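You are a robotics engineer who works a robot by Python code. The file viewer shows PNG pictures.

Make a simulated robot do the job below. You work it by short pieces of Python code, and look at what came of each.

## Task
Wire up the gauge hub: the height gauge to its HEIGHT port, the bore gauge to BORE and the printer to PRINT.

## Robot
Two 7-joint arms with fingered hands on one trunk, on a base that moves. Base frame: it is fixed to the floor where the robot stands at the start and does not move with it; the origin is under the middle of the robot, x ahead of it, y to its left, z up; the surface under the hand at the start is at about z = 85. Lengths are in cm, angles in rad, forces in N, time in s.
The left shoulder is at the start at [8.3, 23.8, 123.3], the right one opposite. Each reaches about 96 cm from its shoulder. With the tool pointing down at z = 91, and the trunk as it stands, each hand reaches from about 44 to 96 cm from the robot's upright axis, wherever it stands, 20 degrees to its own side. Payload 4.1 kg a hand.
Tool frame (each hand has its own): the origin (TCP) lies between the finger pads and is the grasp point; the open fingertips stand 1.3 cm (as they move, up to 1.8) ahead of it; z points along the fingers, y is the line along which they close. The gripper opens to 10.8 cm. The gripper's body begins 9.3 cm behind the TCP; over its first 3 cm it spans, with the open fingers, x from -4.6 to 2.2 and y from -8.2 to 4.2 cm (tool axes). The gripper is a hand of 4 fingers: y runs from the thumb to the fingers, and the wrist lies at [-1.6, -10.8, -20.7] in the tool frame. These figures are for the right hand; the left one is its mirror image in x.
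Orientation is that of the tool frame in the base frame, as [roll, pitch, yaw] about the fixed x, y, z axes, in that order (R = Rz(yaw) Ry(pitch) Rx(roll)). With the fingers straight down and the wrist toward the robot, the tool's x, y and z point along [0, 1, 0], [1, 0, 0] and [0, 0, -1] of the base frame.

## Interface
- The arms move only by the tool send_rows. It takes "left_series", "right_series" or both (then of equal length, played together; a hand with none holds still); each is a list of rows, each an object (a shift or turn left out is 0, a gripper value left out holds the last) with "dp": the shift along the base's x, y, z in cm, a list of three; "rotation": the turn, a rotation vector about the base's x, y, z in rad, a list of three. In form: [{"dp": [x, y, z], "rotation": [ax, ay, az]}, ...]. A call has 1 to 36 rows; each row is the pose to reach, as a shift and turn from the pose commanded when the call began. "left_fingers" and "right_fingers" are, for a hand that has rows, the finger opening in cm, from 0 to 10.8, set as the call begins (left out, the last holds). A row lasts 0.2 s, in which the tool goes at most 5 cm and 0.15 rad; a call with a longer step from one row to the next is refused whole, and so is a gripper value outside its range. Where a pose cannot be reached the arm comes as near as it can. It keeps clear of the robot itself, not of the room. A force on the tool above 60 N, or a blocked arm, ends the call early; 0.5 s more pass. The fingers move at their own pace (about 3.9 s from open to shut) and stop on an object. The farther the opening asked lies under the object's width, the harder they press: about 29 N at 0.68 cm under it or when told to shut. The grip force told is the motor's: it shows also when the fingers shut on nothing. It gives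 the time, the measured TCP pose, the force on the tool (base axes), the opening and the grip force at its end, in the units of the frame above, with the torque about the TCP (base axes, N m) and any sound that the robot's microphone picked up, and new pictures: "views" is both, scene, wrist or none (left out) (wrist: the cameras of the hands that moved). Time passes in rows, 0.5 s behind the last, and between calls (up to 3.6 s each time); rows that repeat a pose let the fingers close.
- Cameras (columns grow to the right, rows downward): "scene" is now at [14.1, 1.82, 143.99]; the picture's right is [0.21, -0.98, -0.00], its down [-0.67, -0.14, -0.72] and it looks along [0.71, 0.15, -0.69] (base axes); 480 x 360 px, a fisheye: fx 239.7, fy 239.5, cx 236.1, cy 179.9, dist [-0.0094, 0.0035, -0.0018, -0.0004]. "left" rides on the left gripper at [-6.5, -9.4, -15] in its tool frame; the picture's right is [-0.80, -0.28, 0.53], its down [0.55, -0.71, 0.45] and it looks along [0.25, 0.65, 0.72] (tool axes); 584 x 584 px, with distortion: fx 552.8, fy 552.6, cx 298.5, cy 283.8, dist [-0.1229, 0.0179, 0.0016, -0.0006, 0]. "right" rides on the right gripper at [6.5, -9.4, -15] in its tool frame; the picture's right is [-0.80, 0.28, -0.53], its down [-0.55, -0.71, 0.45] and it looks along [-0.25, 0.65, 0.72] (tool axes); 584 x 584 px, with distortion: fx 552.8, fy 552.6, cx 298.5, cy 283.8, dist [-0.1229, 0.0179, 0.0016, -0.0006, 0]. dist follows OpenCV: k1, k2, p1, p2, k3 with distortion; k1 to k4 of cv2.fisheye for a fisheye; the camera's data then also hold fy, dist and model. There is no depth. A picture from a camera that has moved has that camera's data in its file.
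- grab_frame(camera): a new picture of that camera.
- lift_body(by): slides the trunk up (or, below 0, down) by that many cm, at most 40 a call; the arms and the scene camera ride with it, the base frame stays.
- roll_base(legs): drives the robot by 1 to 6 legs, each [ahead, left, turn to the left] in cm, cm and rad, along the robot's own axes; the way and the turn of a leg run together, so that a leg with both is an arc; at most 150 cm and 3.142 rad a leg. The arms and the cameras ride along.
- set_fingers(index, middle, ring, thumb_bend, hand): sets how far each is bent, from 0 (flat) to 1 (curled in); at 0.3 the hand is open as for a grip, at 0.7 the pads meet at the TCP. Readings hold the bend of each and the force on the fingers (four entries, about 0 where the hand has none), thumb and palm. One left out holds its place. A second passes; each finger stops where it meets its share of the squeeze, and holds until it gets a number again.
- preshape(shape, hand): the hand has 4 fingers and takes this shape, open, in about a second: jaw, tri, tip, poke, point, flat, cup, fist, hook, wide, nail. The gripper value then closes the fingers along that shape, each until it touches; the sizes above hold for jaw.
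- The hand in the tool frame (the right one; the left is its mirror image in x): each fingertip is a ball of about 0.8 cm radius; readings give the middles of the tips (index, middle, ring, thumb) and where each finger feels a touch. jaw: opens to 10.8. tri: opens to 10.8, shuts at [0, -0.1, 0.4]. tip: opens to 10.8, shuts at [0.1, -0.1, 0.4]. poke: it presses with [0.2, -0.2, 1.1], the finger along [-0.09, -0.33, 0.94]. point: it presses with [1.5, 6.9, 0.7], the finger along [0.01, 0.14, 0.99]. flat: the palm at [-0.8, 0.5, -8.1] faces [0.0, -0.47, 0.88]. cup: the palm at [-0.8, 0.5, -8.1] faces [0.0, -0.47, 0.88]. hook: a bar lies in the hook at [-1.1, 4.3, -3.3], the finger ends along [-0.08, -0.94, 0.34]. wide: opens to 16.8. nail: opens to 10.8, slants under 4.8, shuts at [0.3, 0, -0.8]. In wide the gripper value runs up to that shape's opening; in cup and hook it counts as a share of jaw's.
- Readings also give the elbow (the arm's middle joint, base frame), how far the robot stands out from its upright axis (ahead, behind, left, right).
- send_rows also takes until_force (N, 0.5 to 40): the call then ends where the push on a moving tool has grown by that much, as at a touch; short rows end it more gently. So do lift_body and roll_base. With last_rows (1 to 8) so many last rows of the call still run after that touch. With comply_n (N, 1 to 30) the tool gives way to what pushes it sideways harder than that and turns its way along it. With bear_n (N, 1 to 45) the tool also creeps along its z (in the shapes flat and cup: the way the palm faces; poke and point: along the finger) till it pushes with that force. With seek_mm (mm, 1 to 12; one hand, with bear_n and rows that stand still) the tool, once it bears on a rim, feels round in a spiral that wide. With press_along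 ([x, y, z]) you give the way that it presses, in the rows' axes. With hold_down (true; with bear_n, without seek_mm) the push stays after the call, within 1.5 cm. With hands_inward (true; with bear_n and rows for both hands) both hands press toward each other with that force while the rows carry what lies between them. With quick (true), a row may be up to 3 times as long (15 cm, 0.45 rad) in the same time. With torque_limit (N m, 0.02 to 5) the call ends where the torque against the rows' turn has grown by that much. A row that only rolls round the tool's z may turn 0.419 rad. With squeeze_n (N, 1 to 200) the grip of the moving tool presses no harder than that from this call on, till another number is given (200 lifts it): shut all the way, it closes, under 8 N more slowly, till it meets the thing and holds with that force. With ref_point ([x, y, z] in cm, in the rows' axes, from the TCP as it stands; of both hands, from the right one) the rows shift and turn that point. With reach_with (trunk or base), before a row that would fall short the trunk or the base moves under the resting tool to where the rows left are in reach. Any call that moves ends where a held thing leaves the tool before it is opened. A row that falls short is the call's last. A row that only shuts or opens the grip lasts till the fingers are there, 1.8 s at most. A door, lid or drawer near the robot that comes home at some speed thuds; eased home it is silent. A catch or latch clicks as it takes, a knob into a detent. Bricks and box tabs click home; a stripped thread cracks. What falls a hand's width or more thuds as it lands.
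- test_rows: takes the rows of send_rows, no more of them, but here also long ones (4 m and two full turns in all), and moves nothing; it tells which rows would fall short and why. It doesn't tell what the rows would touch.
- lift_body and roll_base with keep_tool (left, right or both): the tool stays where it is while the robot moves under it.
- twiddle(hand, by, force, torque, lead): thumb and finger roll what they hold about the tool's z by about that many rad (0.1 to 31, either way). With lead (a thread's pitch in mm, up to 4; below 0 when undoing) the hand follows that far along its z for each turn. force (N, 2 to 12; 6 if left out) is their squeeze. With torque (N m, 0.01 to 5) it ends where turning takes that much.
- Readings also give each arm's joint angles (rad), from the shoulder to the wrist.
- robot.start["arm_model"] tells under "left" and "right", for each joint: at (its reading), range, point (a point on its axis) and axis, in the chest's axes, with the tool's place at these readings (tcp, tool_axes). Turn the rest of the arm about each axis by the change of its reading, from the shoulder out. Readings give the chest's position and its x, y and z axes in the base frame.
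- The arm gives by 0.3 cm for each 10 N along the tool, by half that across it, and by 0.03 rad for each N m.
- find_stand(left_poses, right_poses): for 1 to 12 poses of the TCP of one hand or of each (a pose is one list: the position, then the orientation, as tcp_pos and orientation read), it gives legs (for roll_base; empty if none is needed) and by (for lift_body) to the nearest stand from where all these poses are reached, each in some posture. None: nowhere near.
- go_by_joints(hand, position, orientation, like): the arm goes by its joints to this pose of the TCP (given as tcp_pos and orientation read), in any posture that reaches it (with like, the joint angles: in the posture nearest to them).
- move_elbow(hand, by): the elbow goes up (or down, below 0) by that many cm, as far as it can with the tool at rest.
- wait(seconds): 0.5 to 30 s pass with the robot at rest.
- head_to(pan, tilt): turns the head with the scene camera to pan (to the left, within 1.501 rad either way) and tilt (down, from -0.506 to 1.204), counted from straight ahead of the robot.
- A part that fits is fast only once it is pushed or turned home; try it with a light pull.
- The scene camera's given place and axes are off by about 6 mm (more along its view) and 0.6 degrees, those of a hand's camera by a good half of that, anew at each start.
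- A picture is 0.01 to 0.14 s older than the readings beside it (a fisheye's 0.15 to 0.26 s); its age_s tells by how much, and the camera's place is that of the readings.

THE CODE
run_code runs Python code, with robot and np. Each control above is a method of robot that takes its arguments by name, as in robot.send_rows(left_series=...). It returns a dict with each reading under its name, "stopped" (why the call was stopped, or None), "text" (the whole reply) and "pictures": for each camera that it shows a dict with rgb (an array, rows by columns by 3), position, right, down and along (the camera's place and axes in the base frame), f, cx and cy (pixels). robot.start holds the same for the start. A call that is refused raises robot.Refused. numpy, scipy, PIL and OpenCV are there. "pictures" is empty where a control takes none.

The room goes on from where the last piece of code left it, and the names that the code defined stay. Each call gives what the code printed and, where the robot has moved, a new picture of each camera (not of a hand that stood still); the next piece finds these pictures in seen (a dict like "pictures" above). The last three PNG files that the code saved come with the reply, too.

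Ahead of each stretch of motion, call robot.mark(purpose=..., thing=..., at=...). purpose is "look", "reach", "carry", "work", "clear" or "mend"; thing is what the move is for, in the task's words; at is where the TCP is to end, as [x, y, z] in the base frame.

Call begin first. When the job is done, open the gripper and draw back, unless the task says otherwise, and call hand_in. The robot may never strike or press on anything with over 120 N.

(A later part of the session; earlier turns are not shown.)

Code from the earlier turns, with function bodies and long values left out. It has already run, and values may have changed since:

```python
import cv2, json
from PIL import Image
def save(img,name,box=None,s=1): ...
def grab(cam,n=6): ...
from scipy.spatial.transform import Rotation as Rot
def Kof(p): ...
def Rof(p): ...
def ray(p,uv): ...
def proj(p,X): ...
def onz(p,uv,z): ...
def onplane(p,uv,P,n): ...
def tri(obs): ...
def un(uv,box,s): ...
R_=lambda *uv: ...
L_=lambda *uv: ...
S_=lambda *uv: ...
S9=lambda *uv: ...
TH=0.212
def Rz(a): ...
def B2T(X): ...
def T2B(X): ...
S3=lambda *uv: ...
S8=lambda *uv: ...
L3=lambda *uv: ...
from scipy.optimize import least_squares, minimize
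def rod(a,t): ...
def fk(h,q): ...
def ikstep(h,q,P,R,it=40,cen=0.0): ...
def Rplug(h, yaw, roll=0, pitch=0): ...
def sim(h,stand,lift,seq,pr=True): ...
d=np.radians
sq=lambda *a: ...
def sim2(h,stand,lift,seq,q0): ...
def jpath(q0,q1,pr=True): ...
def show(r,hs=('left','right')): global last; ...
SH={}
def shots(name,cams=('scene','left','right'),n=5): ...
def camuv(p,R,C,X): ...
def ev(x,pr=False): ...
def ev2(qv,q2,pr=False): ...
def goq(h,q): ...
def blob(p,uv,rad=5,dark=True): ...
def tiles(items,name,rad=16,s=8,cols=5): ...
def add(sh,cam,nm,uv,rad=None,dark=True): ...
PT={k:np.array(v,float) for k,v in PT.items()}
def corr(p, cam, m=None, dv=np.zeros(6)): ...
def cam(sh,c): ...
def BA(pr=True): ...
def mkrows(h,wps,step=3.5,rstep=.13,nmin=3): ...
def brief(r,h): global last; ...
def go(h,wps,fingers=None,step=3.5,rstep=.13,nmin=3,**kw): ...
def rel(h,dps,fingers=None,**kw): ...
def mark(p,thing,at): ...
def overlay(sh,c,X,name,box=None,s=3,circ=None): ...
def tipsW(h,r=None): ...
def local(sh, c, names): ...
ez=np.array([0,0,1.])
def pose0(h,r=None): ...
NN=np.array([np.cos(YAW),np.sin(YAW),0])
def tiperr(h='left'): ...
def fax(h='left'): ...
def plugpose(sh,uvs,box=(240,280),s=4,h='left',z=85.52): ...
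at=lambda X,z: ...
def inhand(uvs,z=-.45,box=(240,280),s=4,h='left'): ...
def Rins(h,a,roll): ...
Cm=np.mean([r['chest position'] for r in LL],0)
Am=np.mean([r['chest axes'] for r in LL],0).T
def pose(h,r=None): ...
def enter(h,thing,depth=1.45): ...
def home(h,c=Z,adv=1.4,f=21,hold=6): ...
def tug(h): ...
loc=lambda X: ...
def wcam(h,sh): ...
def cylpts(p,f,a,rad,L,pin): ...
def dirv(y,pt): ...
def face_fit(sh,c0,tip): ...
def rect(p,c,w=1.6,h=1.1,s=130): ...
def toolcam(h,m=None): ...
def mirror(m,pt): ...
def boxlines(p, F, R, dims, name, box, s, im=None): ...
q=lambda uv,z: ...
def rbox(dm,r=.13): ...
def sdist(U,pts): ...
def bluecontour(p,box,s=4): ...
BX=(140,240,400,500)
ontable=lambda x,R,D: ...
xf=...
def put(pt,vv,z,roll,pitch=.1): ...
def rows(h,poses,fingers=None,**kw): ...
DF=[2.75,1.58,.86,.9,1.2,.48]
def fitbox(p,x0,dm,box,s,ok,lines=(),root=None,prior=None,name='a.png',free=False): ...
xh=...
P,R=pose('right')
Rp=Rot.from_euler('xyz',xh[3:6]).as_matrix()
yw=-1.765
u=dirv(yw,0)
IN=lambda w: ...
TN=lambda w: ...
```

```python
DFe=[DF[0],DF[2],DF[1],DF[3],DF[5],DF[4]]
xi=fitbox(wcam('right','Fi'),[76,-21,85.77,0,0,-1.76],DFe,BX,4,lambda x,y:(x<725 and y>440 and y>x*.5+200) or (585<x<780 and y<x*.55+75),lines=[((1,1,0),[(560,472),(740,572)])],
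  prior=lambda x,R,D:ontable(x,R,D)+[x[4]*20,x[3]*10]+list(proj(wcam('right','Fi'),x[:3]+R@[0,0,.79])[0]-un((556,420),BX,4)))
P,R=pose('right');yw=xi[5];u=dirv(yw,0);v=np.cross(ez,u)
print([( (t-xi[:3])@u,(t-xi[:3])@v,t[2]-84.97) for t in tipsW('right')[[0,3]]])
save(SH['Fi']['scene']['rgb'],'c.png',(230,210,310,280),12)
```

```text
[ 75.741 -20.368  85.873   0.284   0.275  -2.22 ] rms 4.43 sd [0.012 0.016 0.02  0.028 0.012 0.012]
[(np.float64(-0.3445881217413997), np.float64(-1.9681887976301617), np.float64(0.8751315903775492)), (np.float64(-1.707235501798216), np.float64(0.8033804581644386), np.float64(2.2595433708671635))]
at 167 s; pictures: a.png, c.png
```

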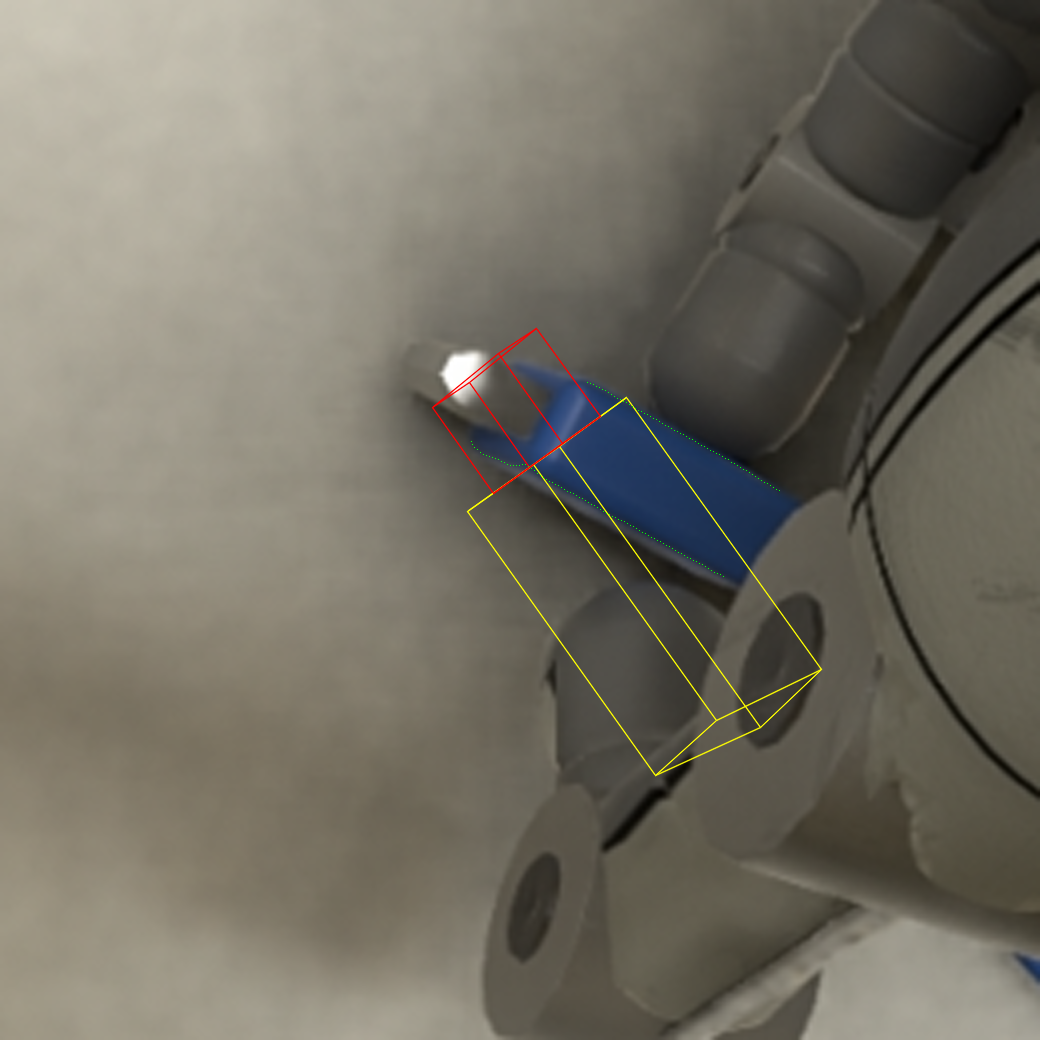

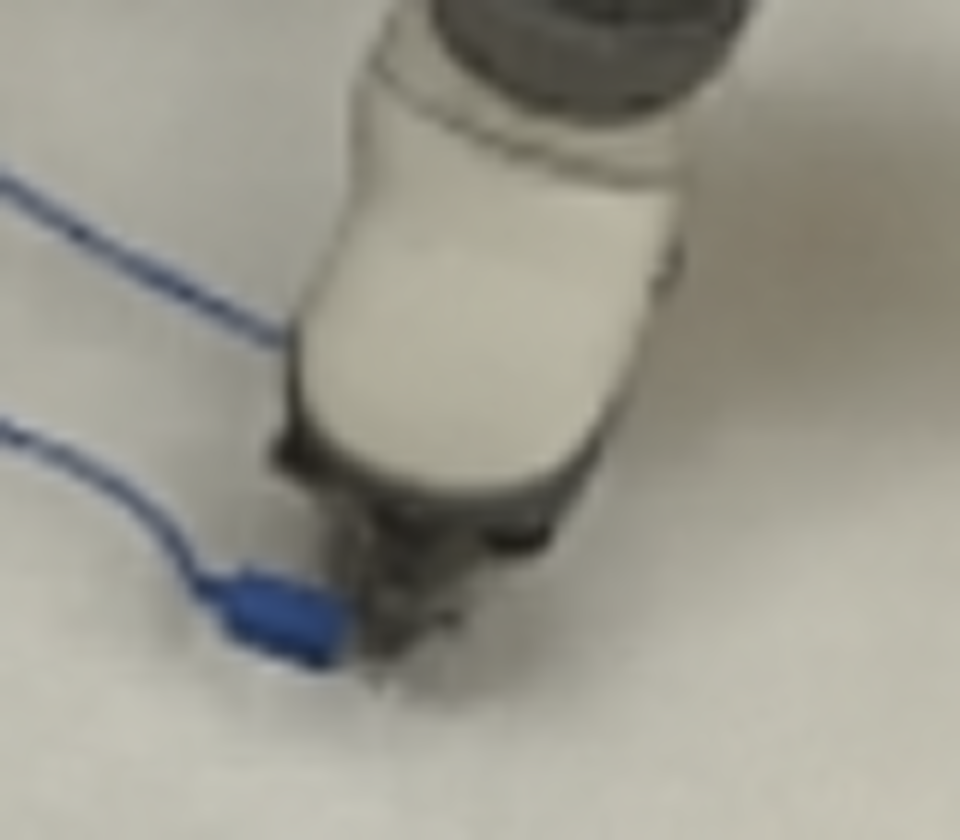

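```python
p=wcam('right','Fi');q=lambda uv,z:onz(p,un(uv,BX,4),z)
T_=[q(a,86.55) for a in [(572,374),(528,462),(795,498),(740,580)]];B_=[q(a,84.97) for a in [(512,360),(466,447)]]
u=T_[0]+T_[1]-T_[2]-T_[3];print(np.array(T_),np.array(B_),np.arctan2(u[1],u[0]))
yw=np.arctan2(u[1],u[0]);u=dirv(yw,0);v=np.cross(ez,u);FF=(T_[0]+T_[1]+B_[0]+B_[1])/4
print(np.array([((t-FF)@u,(t-FF)@v,t[2]-84.97) for t in T_+B_+list(tipsW('right')[[0,3]])]))
tc=toolcam('right')
for uv,x in [((688,170),1.3),((688,170),1.6)]:print(onplane(tc,un(uv,BX,4)+np.array([17,0]),[x,0,0],[1,0,0]))
for x in [1.6,2.0]:print(onplane(tc,(374,213),[x,0,0],[1,0,0]))
overlay('Fi','right',list(tipsW('right')),'a.png',(240,180,420,460),4,[.77]*4)
```

```text
[[ 75.137 -20.685  86.55 ]
 [ 75.938 -20.807  86.55 ]
 [ 75.38  -18.317  86.55 ]
 [ 76.205 -18.598  86.55 ]] [[ 74.939 -20.551  84.97 ]
 [ 75.804 -20.697  84.97 ]] -1.6818151862714241
[[ 0.035 -0.316  1.58 ]
 [ 0.068  0.494  1.58 ]
 [-2.345 -0.337  1.58 ]
 [-2.157  0.515  1.58 ]
 [-0.076 -0.527  0.   ]
 [-0.027  0.349  0.   ]
 [-1.651 -1.264  0.875]
 [-1.401  1.814  2.26 ]]
[ 1.3    2.392 -2.324]
[ 1.6    1.695 -3.041]
[ 1.6    3.732 -4.755]
[ 2.     2.642 -5.574]
at 167 s; pictures: a.png
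```

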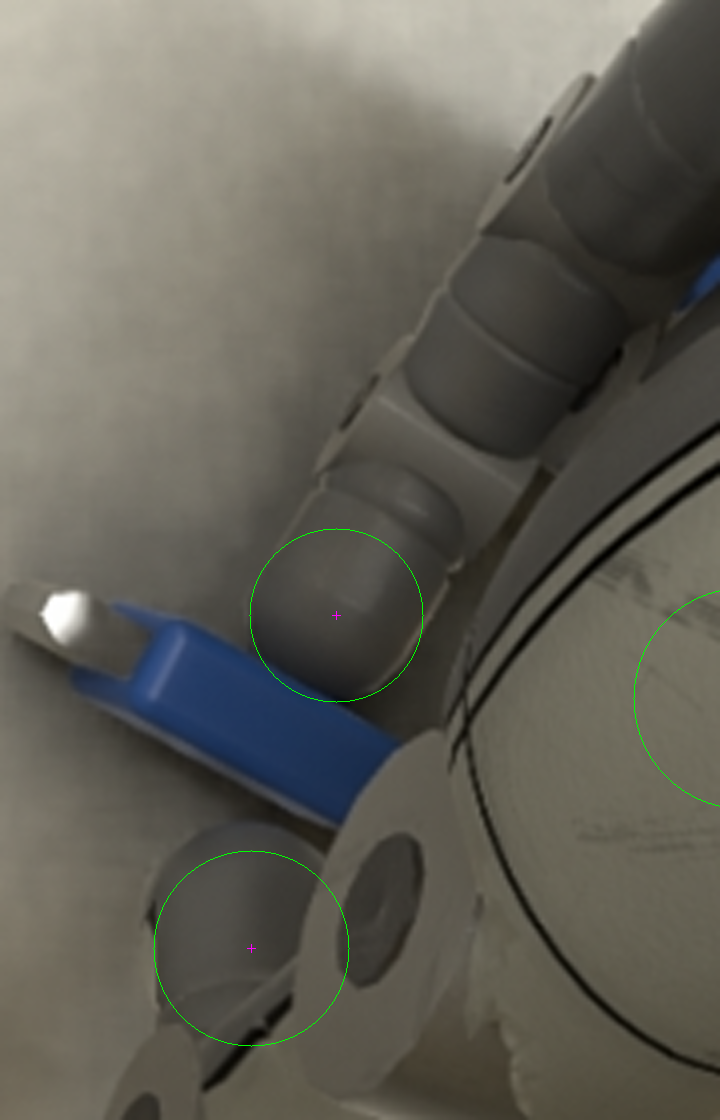

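```python
C0=at(FF-1.45*u+.38*v,0);ZT=84.97;TB=np.array([.12,-1.48,-.87]);IB=np.array([.26,1.5,-.78])
mark('mend','printer cable hub plug, rolled flat into the pinch',at(C0+.8*v,85.1))
rows('right',[put(TB,vv,ZT+z,ro,.08) for vv,z,ro in [(1.3,2.42,.41),(.8,2.55,.43),(.35,2.55,.44),(.2,2.42,.44),(.2,2.28,.44),(.2,2.18,.44)]])
shots('Fj',('right',));overlay('Fj','right',list(tipsW('right')),'a.png',BX,4,[.77]*4)
```

```text
t 168.5 stopped None | P [ 75.08 -18.96  86.01] rpy [ 0.438  0.08  -1.686] F [0.6 0.8 1.6] M [ 0.02 -0.02  0.01]
  w 1.67 gf 0.0 ff [0.0, 0.1, 0.0, 0.0, 1.9, 0.0] tips [[0.26, 1.74, -0.78], [-0.96, -0.41, -5.08], [-2.6, -0.61, -6.0], [0.11, -1.64, -0.87]] 
  q [1.515, 0.538, -1.765, 1.656, -1.351, 1.021, 1.356] elbow [ 73. -49. 124.] chest z 122.95
   right_touch : [None, None, None, [0.12, -1.04, -0.24]]
   right joints allow a turn about the tool's z of : [2.094, -2.094]
at 169 s; pictures: scene, right, a.png
```

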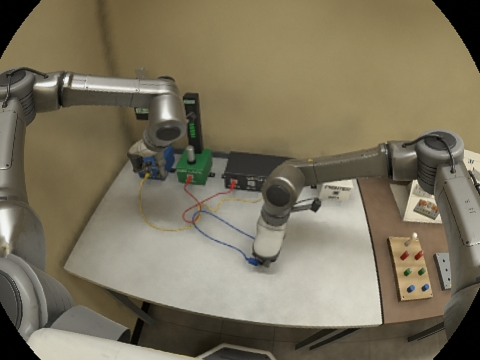

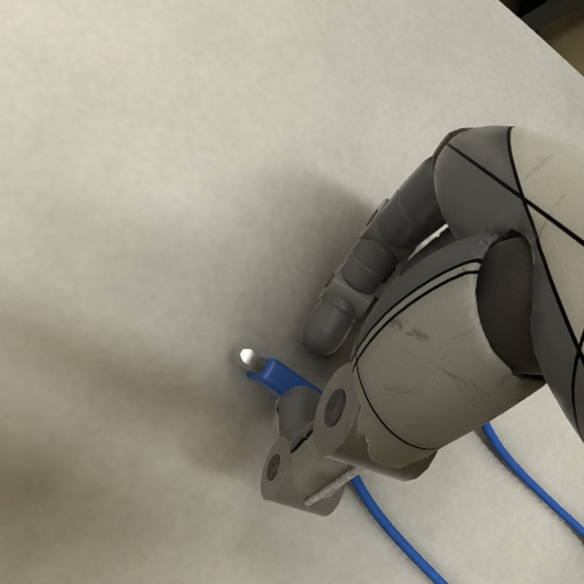

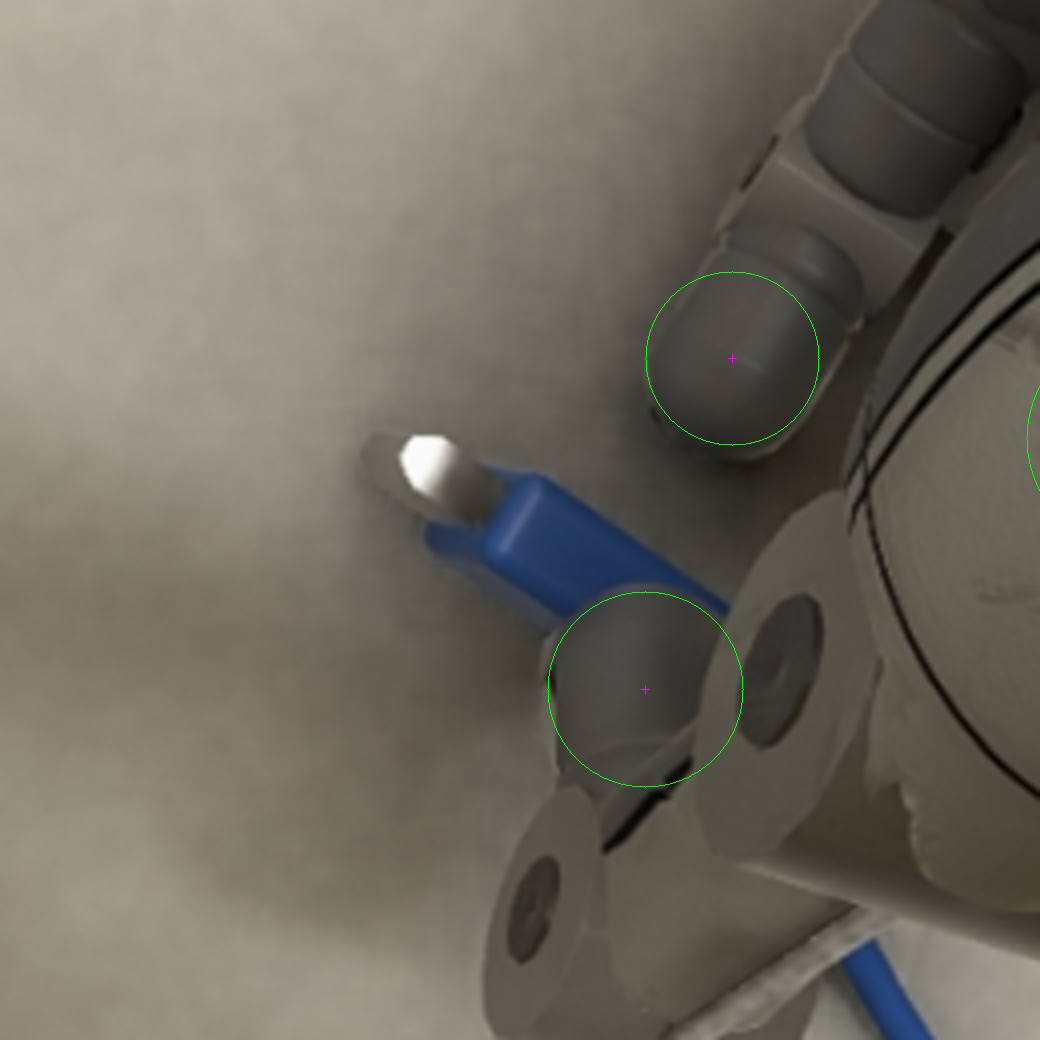

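```python
p=wcam('right','Fj');q=lambda uv,z:onz(p,un(uv,BX,4),z)
T_=[q(a,86.58) for a in [(533,468),(478,555),(728,605),(567,617)]];B_=[q(a,84.97) for a in [(418,542)]]
u=T_[0]+T_[1]-T_[2]-T_[3];yw0=yw;yw1=np.arctan2(u[1],u[0]);u=dirv(yw1,0);v=np.cross(ez,u);print(yw1)
P,R=pose('right');TB=np.array([.12,-1.55,-.87]);tb=P+R@TB
C0=at(tb-v*((tb-B_[0])@v),0);print([((t-C0)@u,(t-C0)@v,t[2]-ZT) for t in T_+B_+[tb]])
s0=-(tb-C0)@v;r0=tb[2]-ZT
def arc(th,s0,r0,D=3.2,k=.5):
    s_=s0+k*th;c=r0*np.array([np.sin(th),np.cos(th)])+s_*np.array([-np.cos(th),np.sin(th)])
    return c[0],c[1],np.arcsin((c[1]-.95-.1*th)/D)
ps=[]
for i,th in enumerate(d(np.array([6,13,21,29,37,45,52]))):
    yw=yw0+(yw1-yw0)*(i+1)/7;vv,z,ro=arc(th,s0,r0-.03);print(vv,z,ro);ps.append(put(TB,vv,ZT+z,ro,.08))
rows('right',ps)
shots('Fk',('right',));overlay('Fk','right',list(tipsW('right')),'a.png',BX,4,[.77]*4)
```

```text
-1.7300543904474046
[(np.float64(1.477711252550162), np.float64(-0.8280494984353154), np.float64(1.6099999999999994)), (np.float64(1.487785679017009), np.float64(0.009864000070601349), np.float64(1.6099999999999994)), (np.float64(-0.6756272453309332), np.float64(-0.8349265162772698), np.float64(1.6099999999999994)), (np.float64(0.540745921786197), np.float64(0.016741017912556198), np.float64(1.6099999999999994)), (np.float64(1.4264080448740877), np.float64(4.800769062784879e-15), np.float64(0.0)), (np.float64(-9.09213612180648e-16), np.float64(0.2230252357937819), np.float64(2.475540668815867))]
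0.42535904351440734 2.414304353521733 0.4716116786317194
0.6568972878781365 2.358211745573809 0.44779142552635903
0.9135278408824171 2.268858161019552 0.41226922358150586
1.1593415022702864 2.153485383406991 0.3685596031933384
1.3920108324513956 2.0131932743148613 0.3173684656908665
1.6092808635577986 1.8492359176165707 0.25936571303117706
1.7850420757380485 1.6874668289814352 0.20349841095680224
t 170.4 stopped None | P [ 76.44 -19.08  85.41] rpy [ 0.206  0.082 -1.729] F [ 0.1  1.  -0.9] M [ 0.01 -0.   -0.03]
  w 1.49 gf 0.0 ff [0.0, 0.0, 0.0, 0.0, 0.1, 0.0] tips [[0.31, 1.48, -0.78], [-0.96, -0.41, -5.08], [-2.69, -0.83, -6.04], [0.07, -1.34, -0.87]] 
  q [1.417, 0.525, -1.7, 1.443, -1.112, 1.185, 1.105] elbow [ 72. -50. 121.] chest z 122.96
   right joints allow a turn about the tool's z of : [1.222, -3.665]
at 171 s; pictures: scene, right, a.png
```

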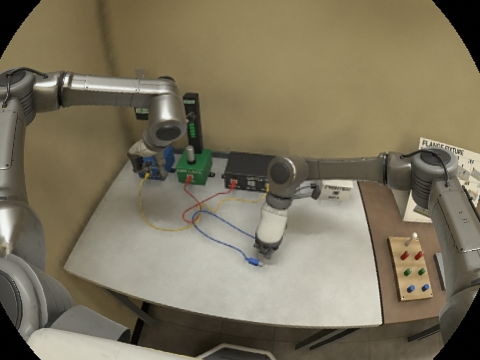

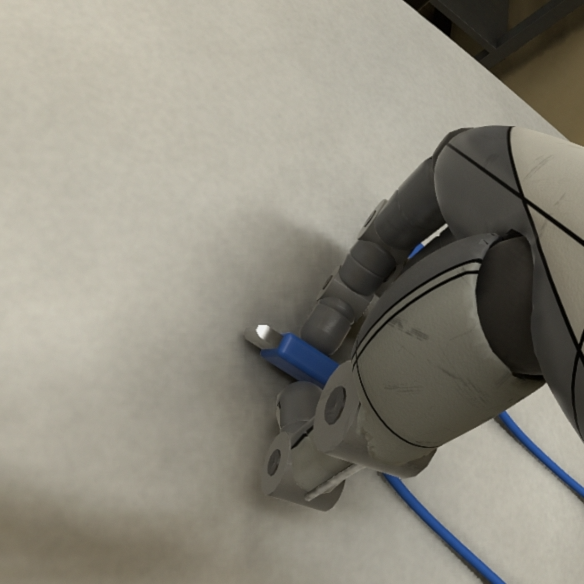

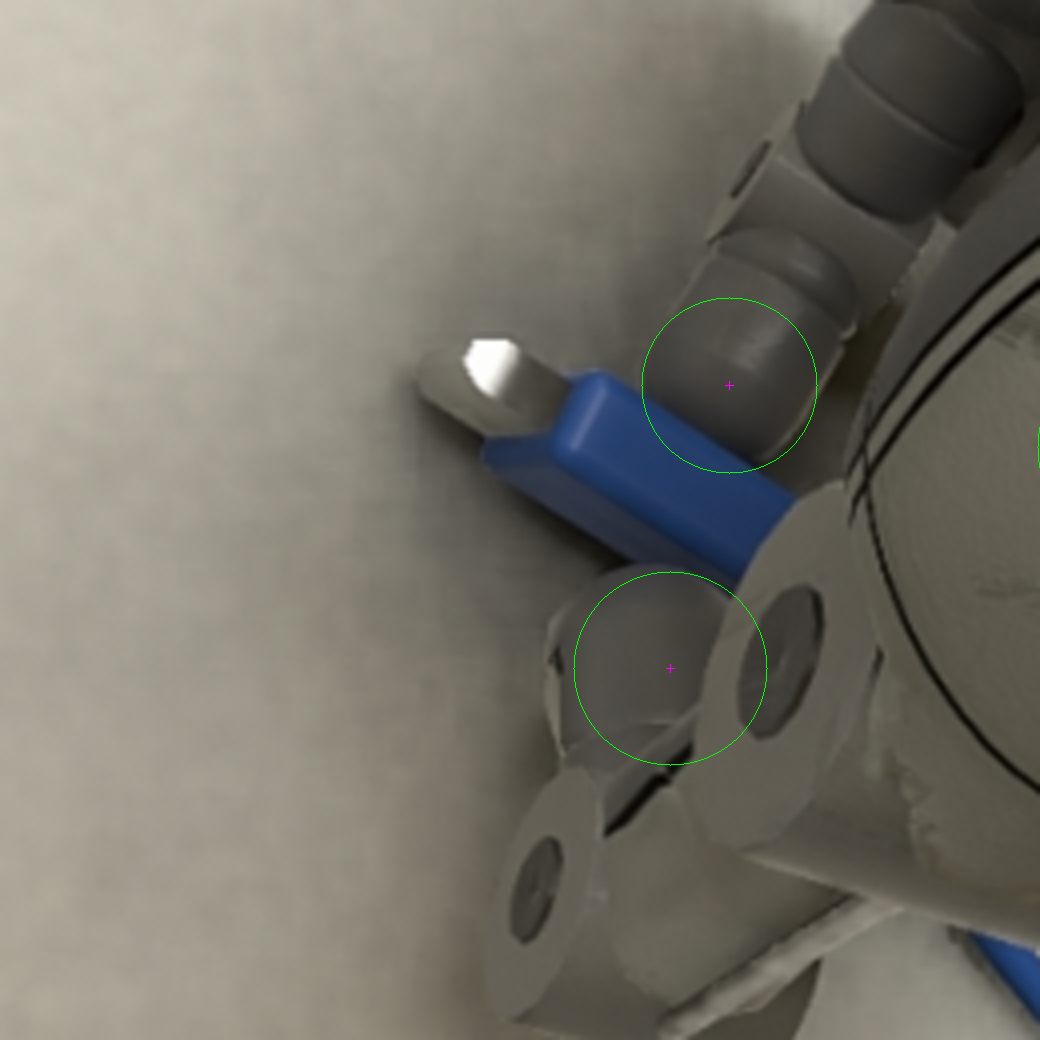

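```python
ims=[]
for sh in ['bo1','he1']:
    P,R=pose('left',SH[sh]['r']);p=cam(sh,'scene');c=proj(p,P+R@[0,0,-5])[0].round().astype(int);box=(c[0]-28,c[1]-28,c[0]+28,c[1]+28);s_=12
    im=cv2.resize(np.clip(p['rgb'][box[1]:box[3],box[0]:box[2]]*1.5,0,255).astype(np.uint8),None,fx=s_,fy=s_,interpolation=cv2.INTER_CUBIC)
    for x,col in [(-.9,(255,0,0)),(2.8,(0,255,0))]:
        for y in [3.5,4.5]:
            U=(proj(p,[P+R@[x,y,z] for z in [-2.5,-4.7,-7,-9.5]])-box[:2]+.5)*s_-.5
            for q_ in U:cv2.circle(im,tuple(int(k) for k in q_),3,col,-1)
    ims.append(im)
Image.fromarray(np.hstack(ims)).save('a.png')
sa,sb=cam('start','scene'),cam('pre1','scene');sc=cam('via','scene')
print('sign top left',tri([(sb,(421,138)),(sc,(404,121))]),'bottom left',onz(sb,(404,221),85),onz(sc,(394,190),85),'bottom right',onz(sc,(461,197),85),'back',onz(sb,(388,185),85))
print('pegs',tri([(sa,(392,160)),(sc,(404,199))]),onz(sb,(395,237),86),onz(sb,(397,298),86))
p=cam('Fa','right');print('printer top',onplane(p,un((937,462),(0,60),3),PT['PR'],NN),'hub top',onplane(p,un((545,322),(0,60),3),PT['PRINT'],NN))
def Rside(yaw,roll,lean):return Rz(yaw)@Rot.from_rotvec([roll,0,0]).as_matrix()@Rplug('right',0,0,-lean)
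def tr(wps):
    P,R=pose('right');rr=[{'dp':T2B(np.array(p)-P).tolist(),'rotation':T2B(Rot.from_matrix(r@R.T).as_rotvec()).tolist()} for p,r in wps];print(robot.test_rows(right_series=rr)['text'].split('\n')[0])
    q=np.array(last['right_joint angles'])
    for p,r in wps:
        q,e=ikstep('right',q,Am.T@(T2B(p)-Cm),Am.T@Rz(TH)@r,cen=.2);F=fk('right',q)[2]@Am.T+Cm;print(q.round(2),round(e,3),'elbow',B2T(F[3]).round(0),'wrist',B2T(F[5]).round(0))
le=d(28)
for t_ in [-22.5,-39.8]:
    tr([([75.6,-19,86.3],Rside(-1.73,-.12,le)),([80,-21,91],Rside(-1.1,.2,le)),([85,t_/2-11,92],Rside(-.5,.7,le)),([89,t_,91],Rside(0,1.3,le)),([95,t_,89],Rside(0,1.43,le))])
```

```text
sign top left (array([110.473, -71.095, 107.56 ]), [1.131, 1.131]) bottom left [ 91.019 -68.398  85.   ] [ 90.795 -67.811  85.   ] bottom right [  92.927 -111.932   85.   ] back [109.276 -66.381  85.   ]
pegs (array([ 77.01 , -62.51 ,  94.294]), [0.356, 0.356]) [ 82.937 -61.427  86.   ] [ 61.575 -57.851  86.   ]
printer top [ 97.175 -34.448  92.19 ] hub top [ 96.979 -25.451  92.458]
every row is in reach
[ 1.54  0.08 -2.12  0.8  -0.62  1.76  1.01] 0.0 elbow [ 72. -33. 119.] wrist [ 90. -10. 102.]
[ 1.8   0.18 -2.08  1.23 -1.05  1.51  0.85] 0.0 elbow [ 73. -33. 130.] wrist [ 81.  -8. 110.]
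[ 1.9   0.45 -2.07  1.73 -1.69  0.97  0.89] 0.0 elbow [ 72. -42. 137.] wrist [ 74. -20. 112.]
[ 1.69  0.77 -2.11  1.74 -2.2   0.16  0.73] 0.0 elbow [ 70. -56. 132.] wrist [ 78. -36. 106.]
[ 1.65  0.66 -2.18  1.49 -2.33 -0.11  0.93] 0.0 elbow [ 72. -53. 130.] wrist [ 84. -38. 102.]
every row is in reach
[ 1.54  0.08 -2.12  0.8  -0.62  1.76  1.01] 0.0 elbow [ 72. -33. 119.] wrist [ 90. -10. 102.]
[ 1.8   0.18 -2.08  1.23 -1.05  1.51  0.85] 0.0 elbow [ 73. -33. 130.] wrist [ 81.  -8. 110.]
[ 1.83  0.67 -2.08  1.86 -1.82  0.97  0.84] 0.0 elbow [ 71. -51. 137.] wrist [ 74. -28. 112.]
[ 1.78  0.98 -2.41  1.72 -2.46 -0.18  0.86] 0.0 elbow [ 65. -63. 136.] wrist [ 78. -54. 106.]
[ 1.64  0.9  -2.34  1.44 -2.52 -0.4   0.97] 0.0 elbow [ 68. -61. 131.] wrist [ 84. -56. 102.]
at 171 s; pictures: scene, a.png
```

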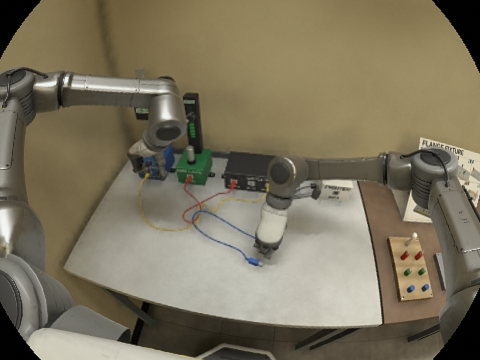

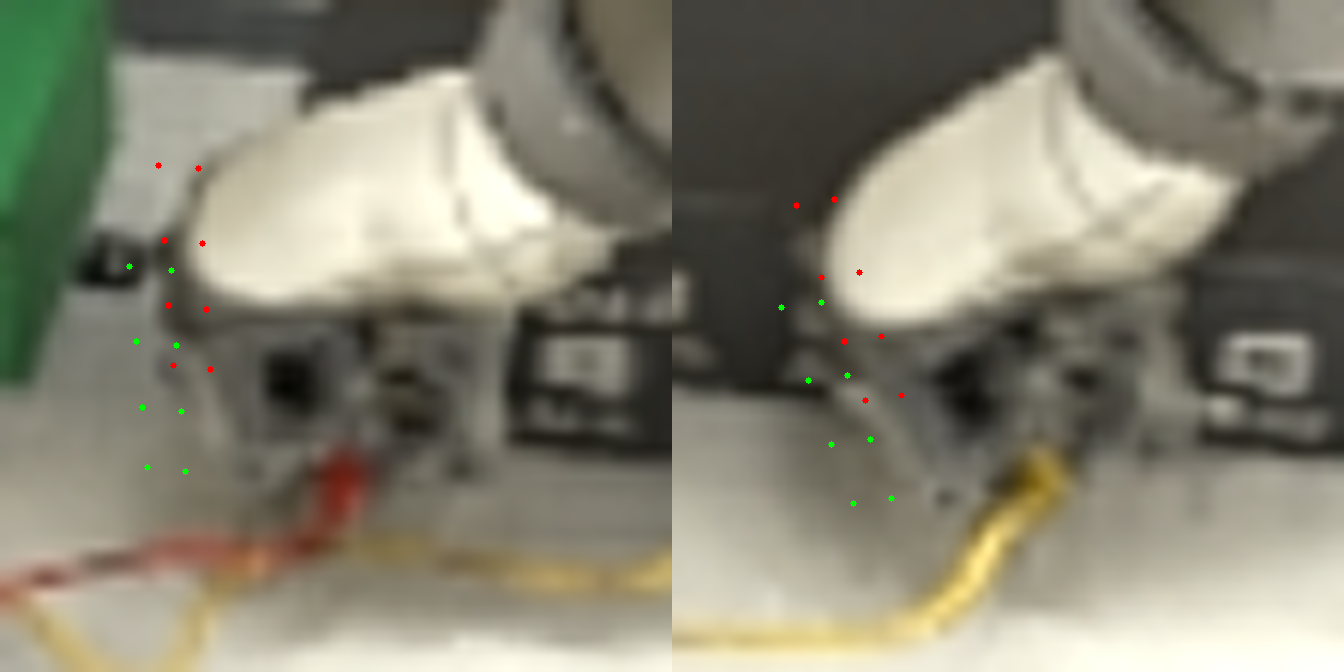

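```python
p=wcam('right','Fk');q=lambda uv,z:onz(p,un(uv,BX,4),z)
T_=[q(a,86.55) for a in [(596,364),(546,455),(795,498),(737,580)]];B_=q((478,462),84.97)
u=T_[0]+T_[1]-T_[2]-T_[3];yw=np.arctan2(u[1],u[0]);u=dirv(yw,0);v=np.cross(ez,u);FF=at(B_-.43*v,85.76);print(yw,FF,T_)
le=d(23);Rg=Rside(yw,-.1,le);PIN=np.array([.1,-.1,.38]);G=FF-1.5*u
mark('mend','printer cable hub plug',at(G,86.4))
P,R=pose('right')
go('right',[(at(P-.25*v,87.4),Rplug('right',yw,.1,0)),(at(G,88.5)-Rg@PIN,Rg)],step=1.2)
brief(robot.preshape(shape='tip',hand='right'),'right')
go('right',[(at(G,87.9)-Rg@PIN,Rg)],fingers=2.0,nmin=12)
shots('Fl',('right','scene'));overlay('Fl','right',list(tipsW('right')),'a.png',BX,4,[.77]*4)
boxlines(wcam('right','Fl'),FF,Rz(yw),DFe,'b.png',BX,4);
```

```text
-1.7141401681968471 [ 75.637 -20.726  85.76 ] [array([ 75.435, -20.735,  86.55 ]), array([ 76.323, -20.934,  86.55 ]), array([ 75.74 , -18.593,  86.55 ]), array([ 76.614, -18.95 ,  86.55 ])]
t 172.5 stopped None | P [ 75.79 -19.06  88.9 ] rpy [-0.109 -0.4   -1.676] F [-0.6 -0.3  0.8] M [ 0.02 -0.06 -0.01]
  w 1.45 gf 0.1 ff [0.0, 0.1, 0.0, 0.0, 0.1, 0.0] tips [[0.15, 1.45, -0.86], [-0.97, -0.44, -5.01], [-2.71, -0.74, -5.98], [0.16, -1.64, -0.93]] 
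  q [1.482, 0.216, -1.82, 0.955, -0.859, 1.761, 1.124] elbow [ 73. -38. 119.] chest z 123.02
   right joints allow a turn about the tool's z of : [1.745, -4.363]
t 173.4 stopped None | P [ 75.83 -19.15  88.91] rpy [-0.104 -0.4   -1.675] F [0.4 0.3 1.2] M [-0.01 -0.02  0.02]
  w 9.97 gf 0.1 ff [0.0, 0.0, 0.0, 0.0, 0.0, 0.0] tips [[-0.01, 6.06, 0.32], [-0.97, -0.44, -5.01], [-2.71, -0.74, -5.98], [-0.6, -5.88, 0.32]] 
  q [1.484, 0.216, -1.82, 0.956, -0.86, 1.758, 1.124] elbow [ 73. -38. 119.] chest z 123.02
t 178.2 stopped None | P [ 75.79 -18.88  88.16] rpy [-0.114 -0.405 -1.674] F [-0.1 -0.1 -0.1] M [ 0.02 -0.02  0.01]
  w 1.86 gf 0.0 ff [0.0, 0.1, 0.0, 0.0, 0.0, 0.0] tips [[0.18, 1.71, 0.34], [-1.05, -0.43, -5.14], [-2.71, -0.74, -5.98], [-0.12, -1.92, 0.23]] 
  q [1.471, 0.199, -1.827, 0.927, -0.86, 1.768, 1.11] elbow [ 73. -38. 118.] chest z 123.02
   right joints allow a turn about the tool's z of : [1.745, -4.363]
at 178 s; pictures: scene, right, a.png, b.png
```

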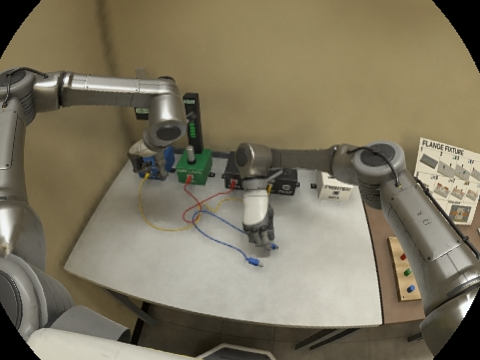

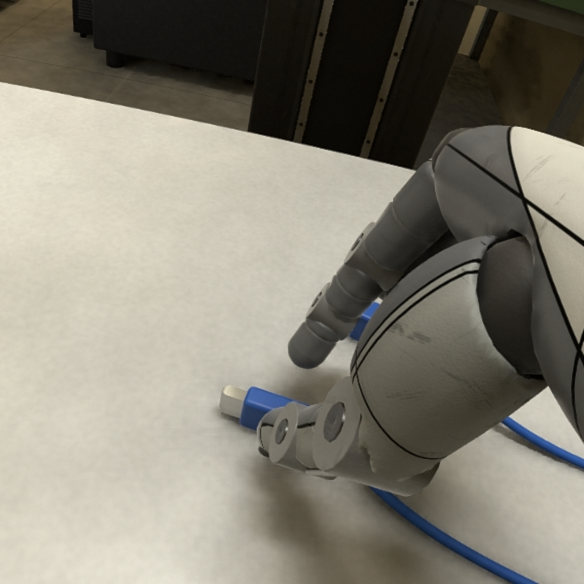

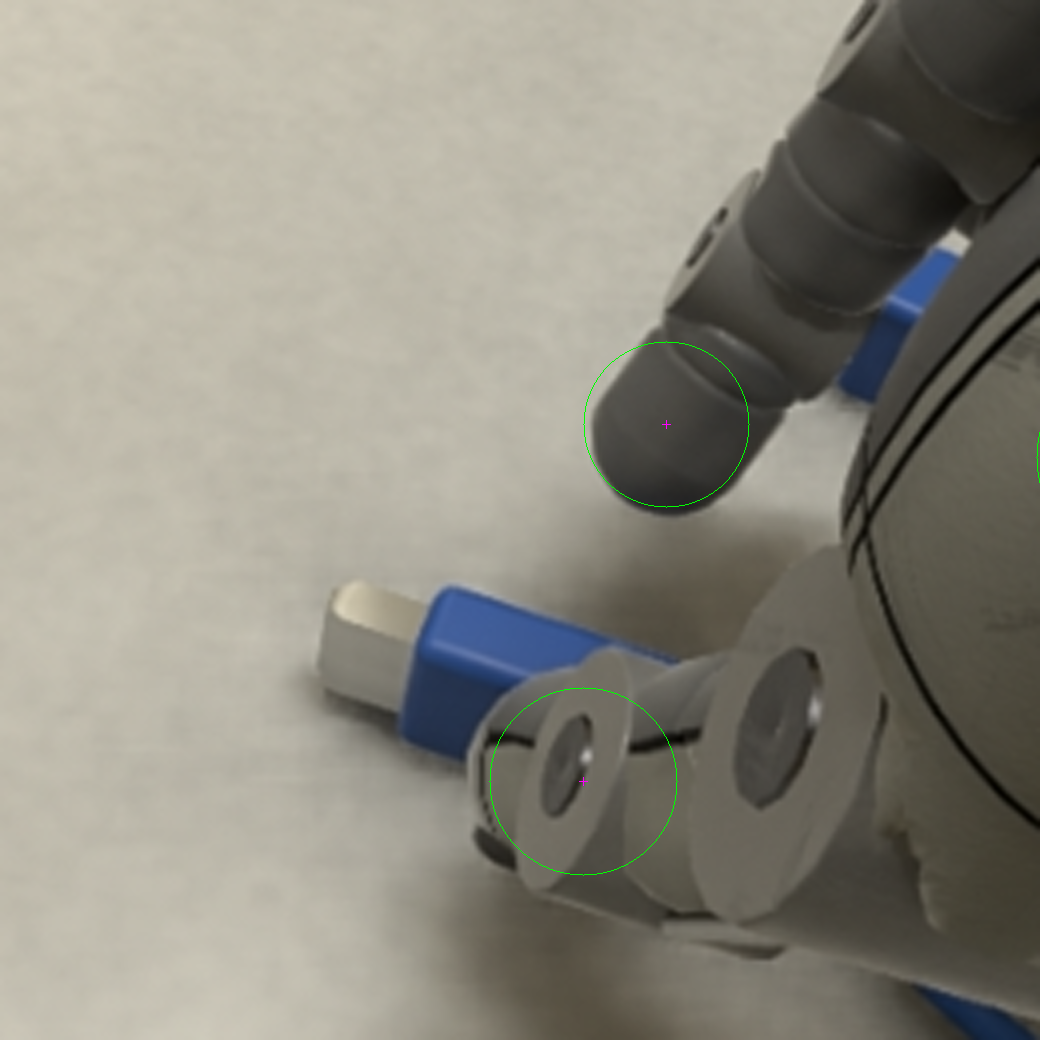

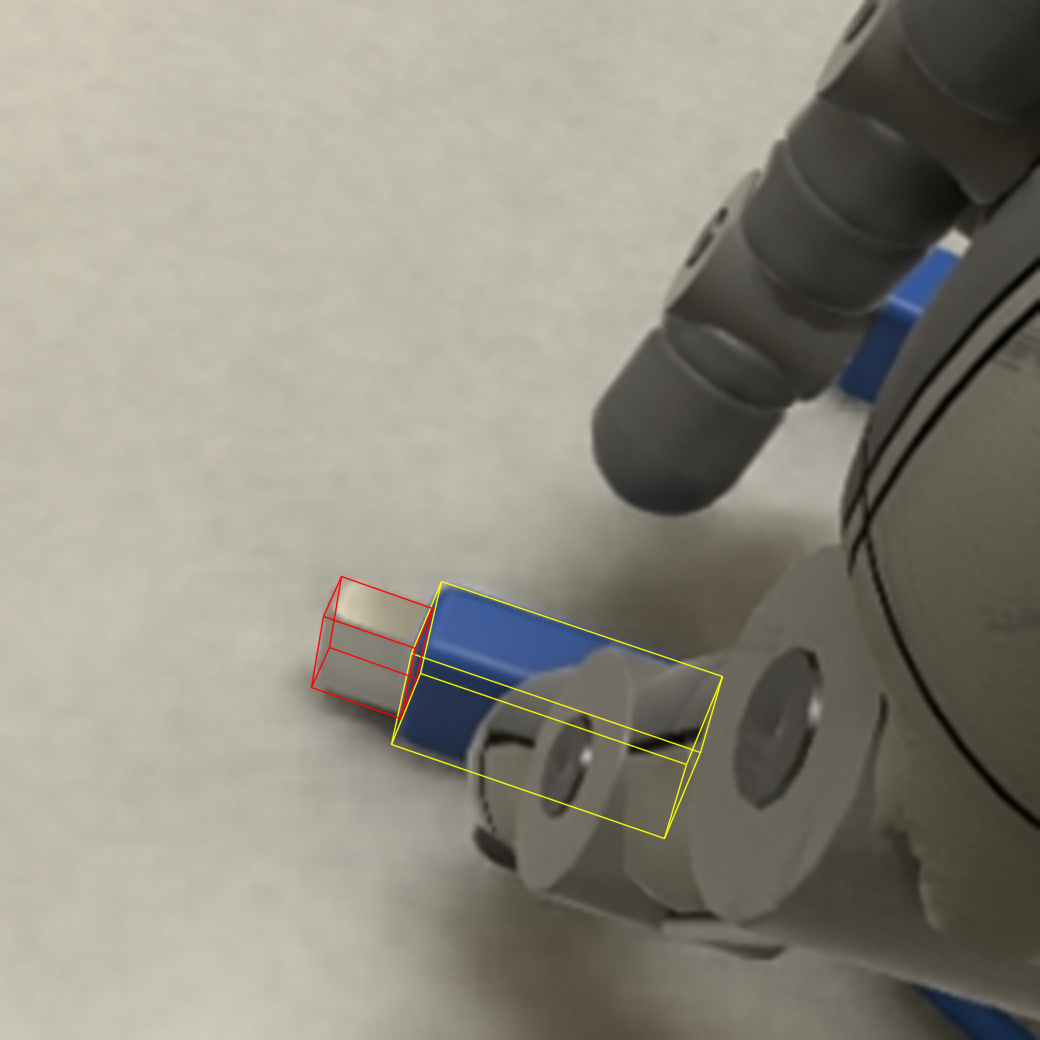

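```python
Rg=Rside(yw,-.09,le);PIN=np.array([.08,-.05,.3]);G=FF-1.5*u
go('right',[(at(G,86.1)-Rg@PIN,Rg)],step=.6)
rel('right',[-ez*.08]+[-ez*.15]*6,fingers=0,squeeze_n=9,bear_n=4,press_along=[0,0,-1])
shots('Fm',('right','scene'));print(tipsW('right'))
boxlines(wcam('right','Fm'),FF,Rz(yw),DFe,'b.png',(190,310,350,450),7);save(SH['Fm']['right']['rgb'],'a.png',(190,310,350,450),7)
```

```text
t 179.9 stopped None | P [ 75.83 -19.    86.52] rpy [-0.095 -0.395 -1.675] F [2.  0.3 4.2] M [-0.   -0.14  0.02]
  w 1.88 gf 0.0 ff [0.1, 0.0, 0.1, 0.0, 5.6, 0.0] tips [[0.18, 1.71, 0.34], [-1.05, -0.43, -5.14], [-2.71, -0.74, -5.98], [-0.15, -1.84, 0.33]] 
  q [1.454, 0.19, -1.838, 0.913, -0.883, 1.742, 1.094] elbow [ 73. -37. 118.] chest z 123.03
   right_touch : [None, None, None, [-0.68, -1.95, 1.16]]
   right joints allow a turn about the tool's z of : [1.745, -4.363]
t 182.6 stopped None | P [ 75.86 -19.1   86.27] rpy [-0.097 -0.395 -1.675] F [ 1.9 -0.2  4.4] M [-0.02 -0.07 -0.01]
  w 0.62 gf 9.5 ff [8.0, 0.1, 0.0, 0.1, 12.9, 0.0] tips [[0.08, 0.89, 0.36], [-0.91, -0.28, -6.28], [-2.63, -0.49, -7.14], [0.1, -1.12, 0.29]] 
  q [1.452, 0.19, -1.84, 0.911, -0.885, 1.742, 1.093] elbow [ 73. -37. 117.] chest z 123.03
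   left_mean force : [0.09, -0.11, 0.16]
   right_mean force : [0.92, 0.28, 4.55]
   right_touch : [[0.09, 0.38, 0.39], None, None, [-0.21, -0.77, 0.58]]
   right joints allow a turn about the tool's z of : [1.745, -4.363]
[[ 74.922 -19.182  86.046]
 [ 77.072 -15.975  91.661]
 [ 77.561 -14.107  91.771]
 [ 76.911 -19.457  85.939]]
at 183 s; pictures: scene, right, b.png, a.png
```

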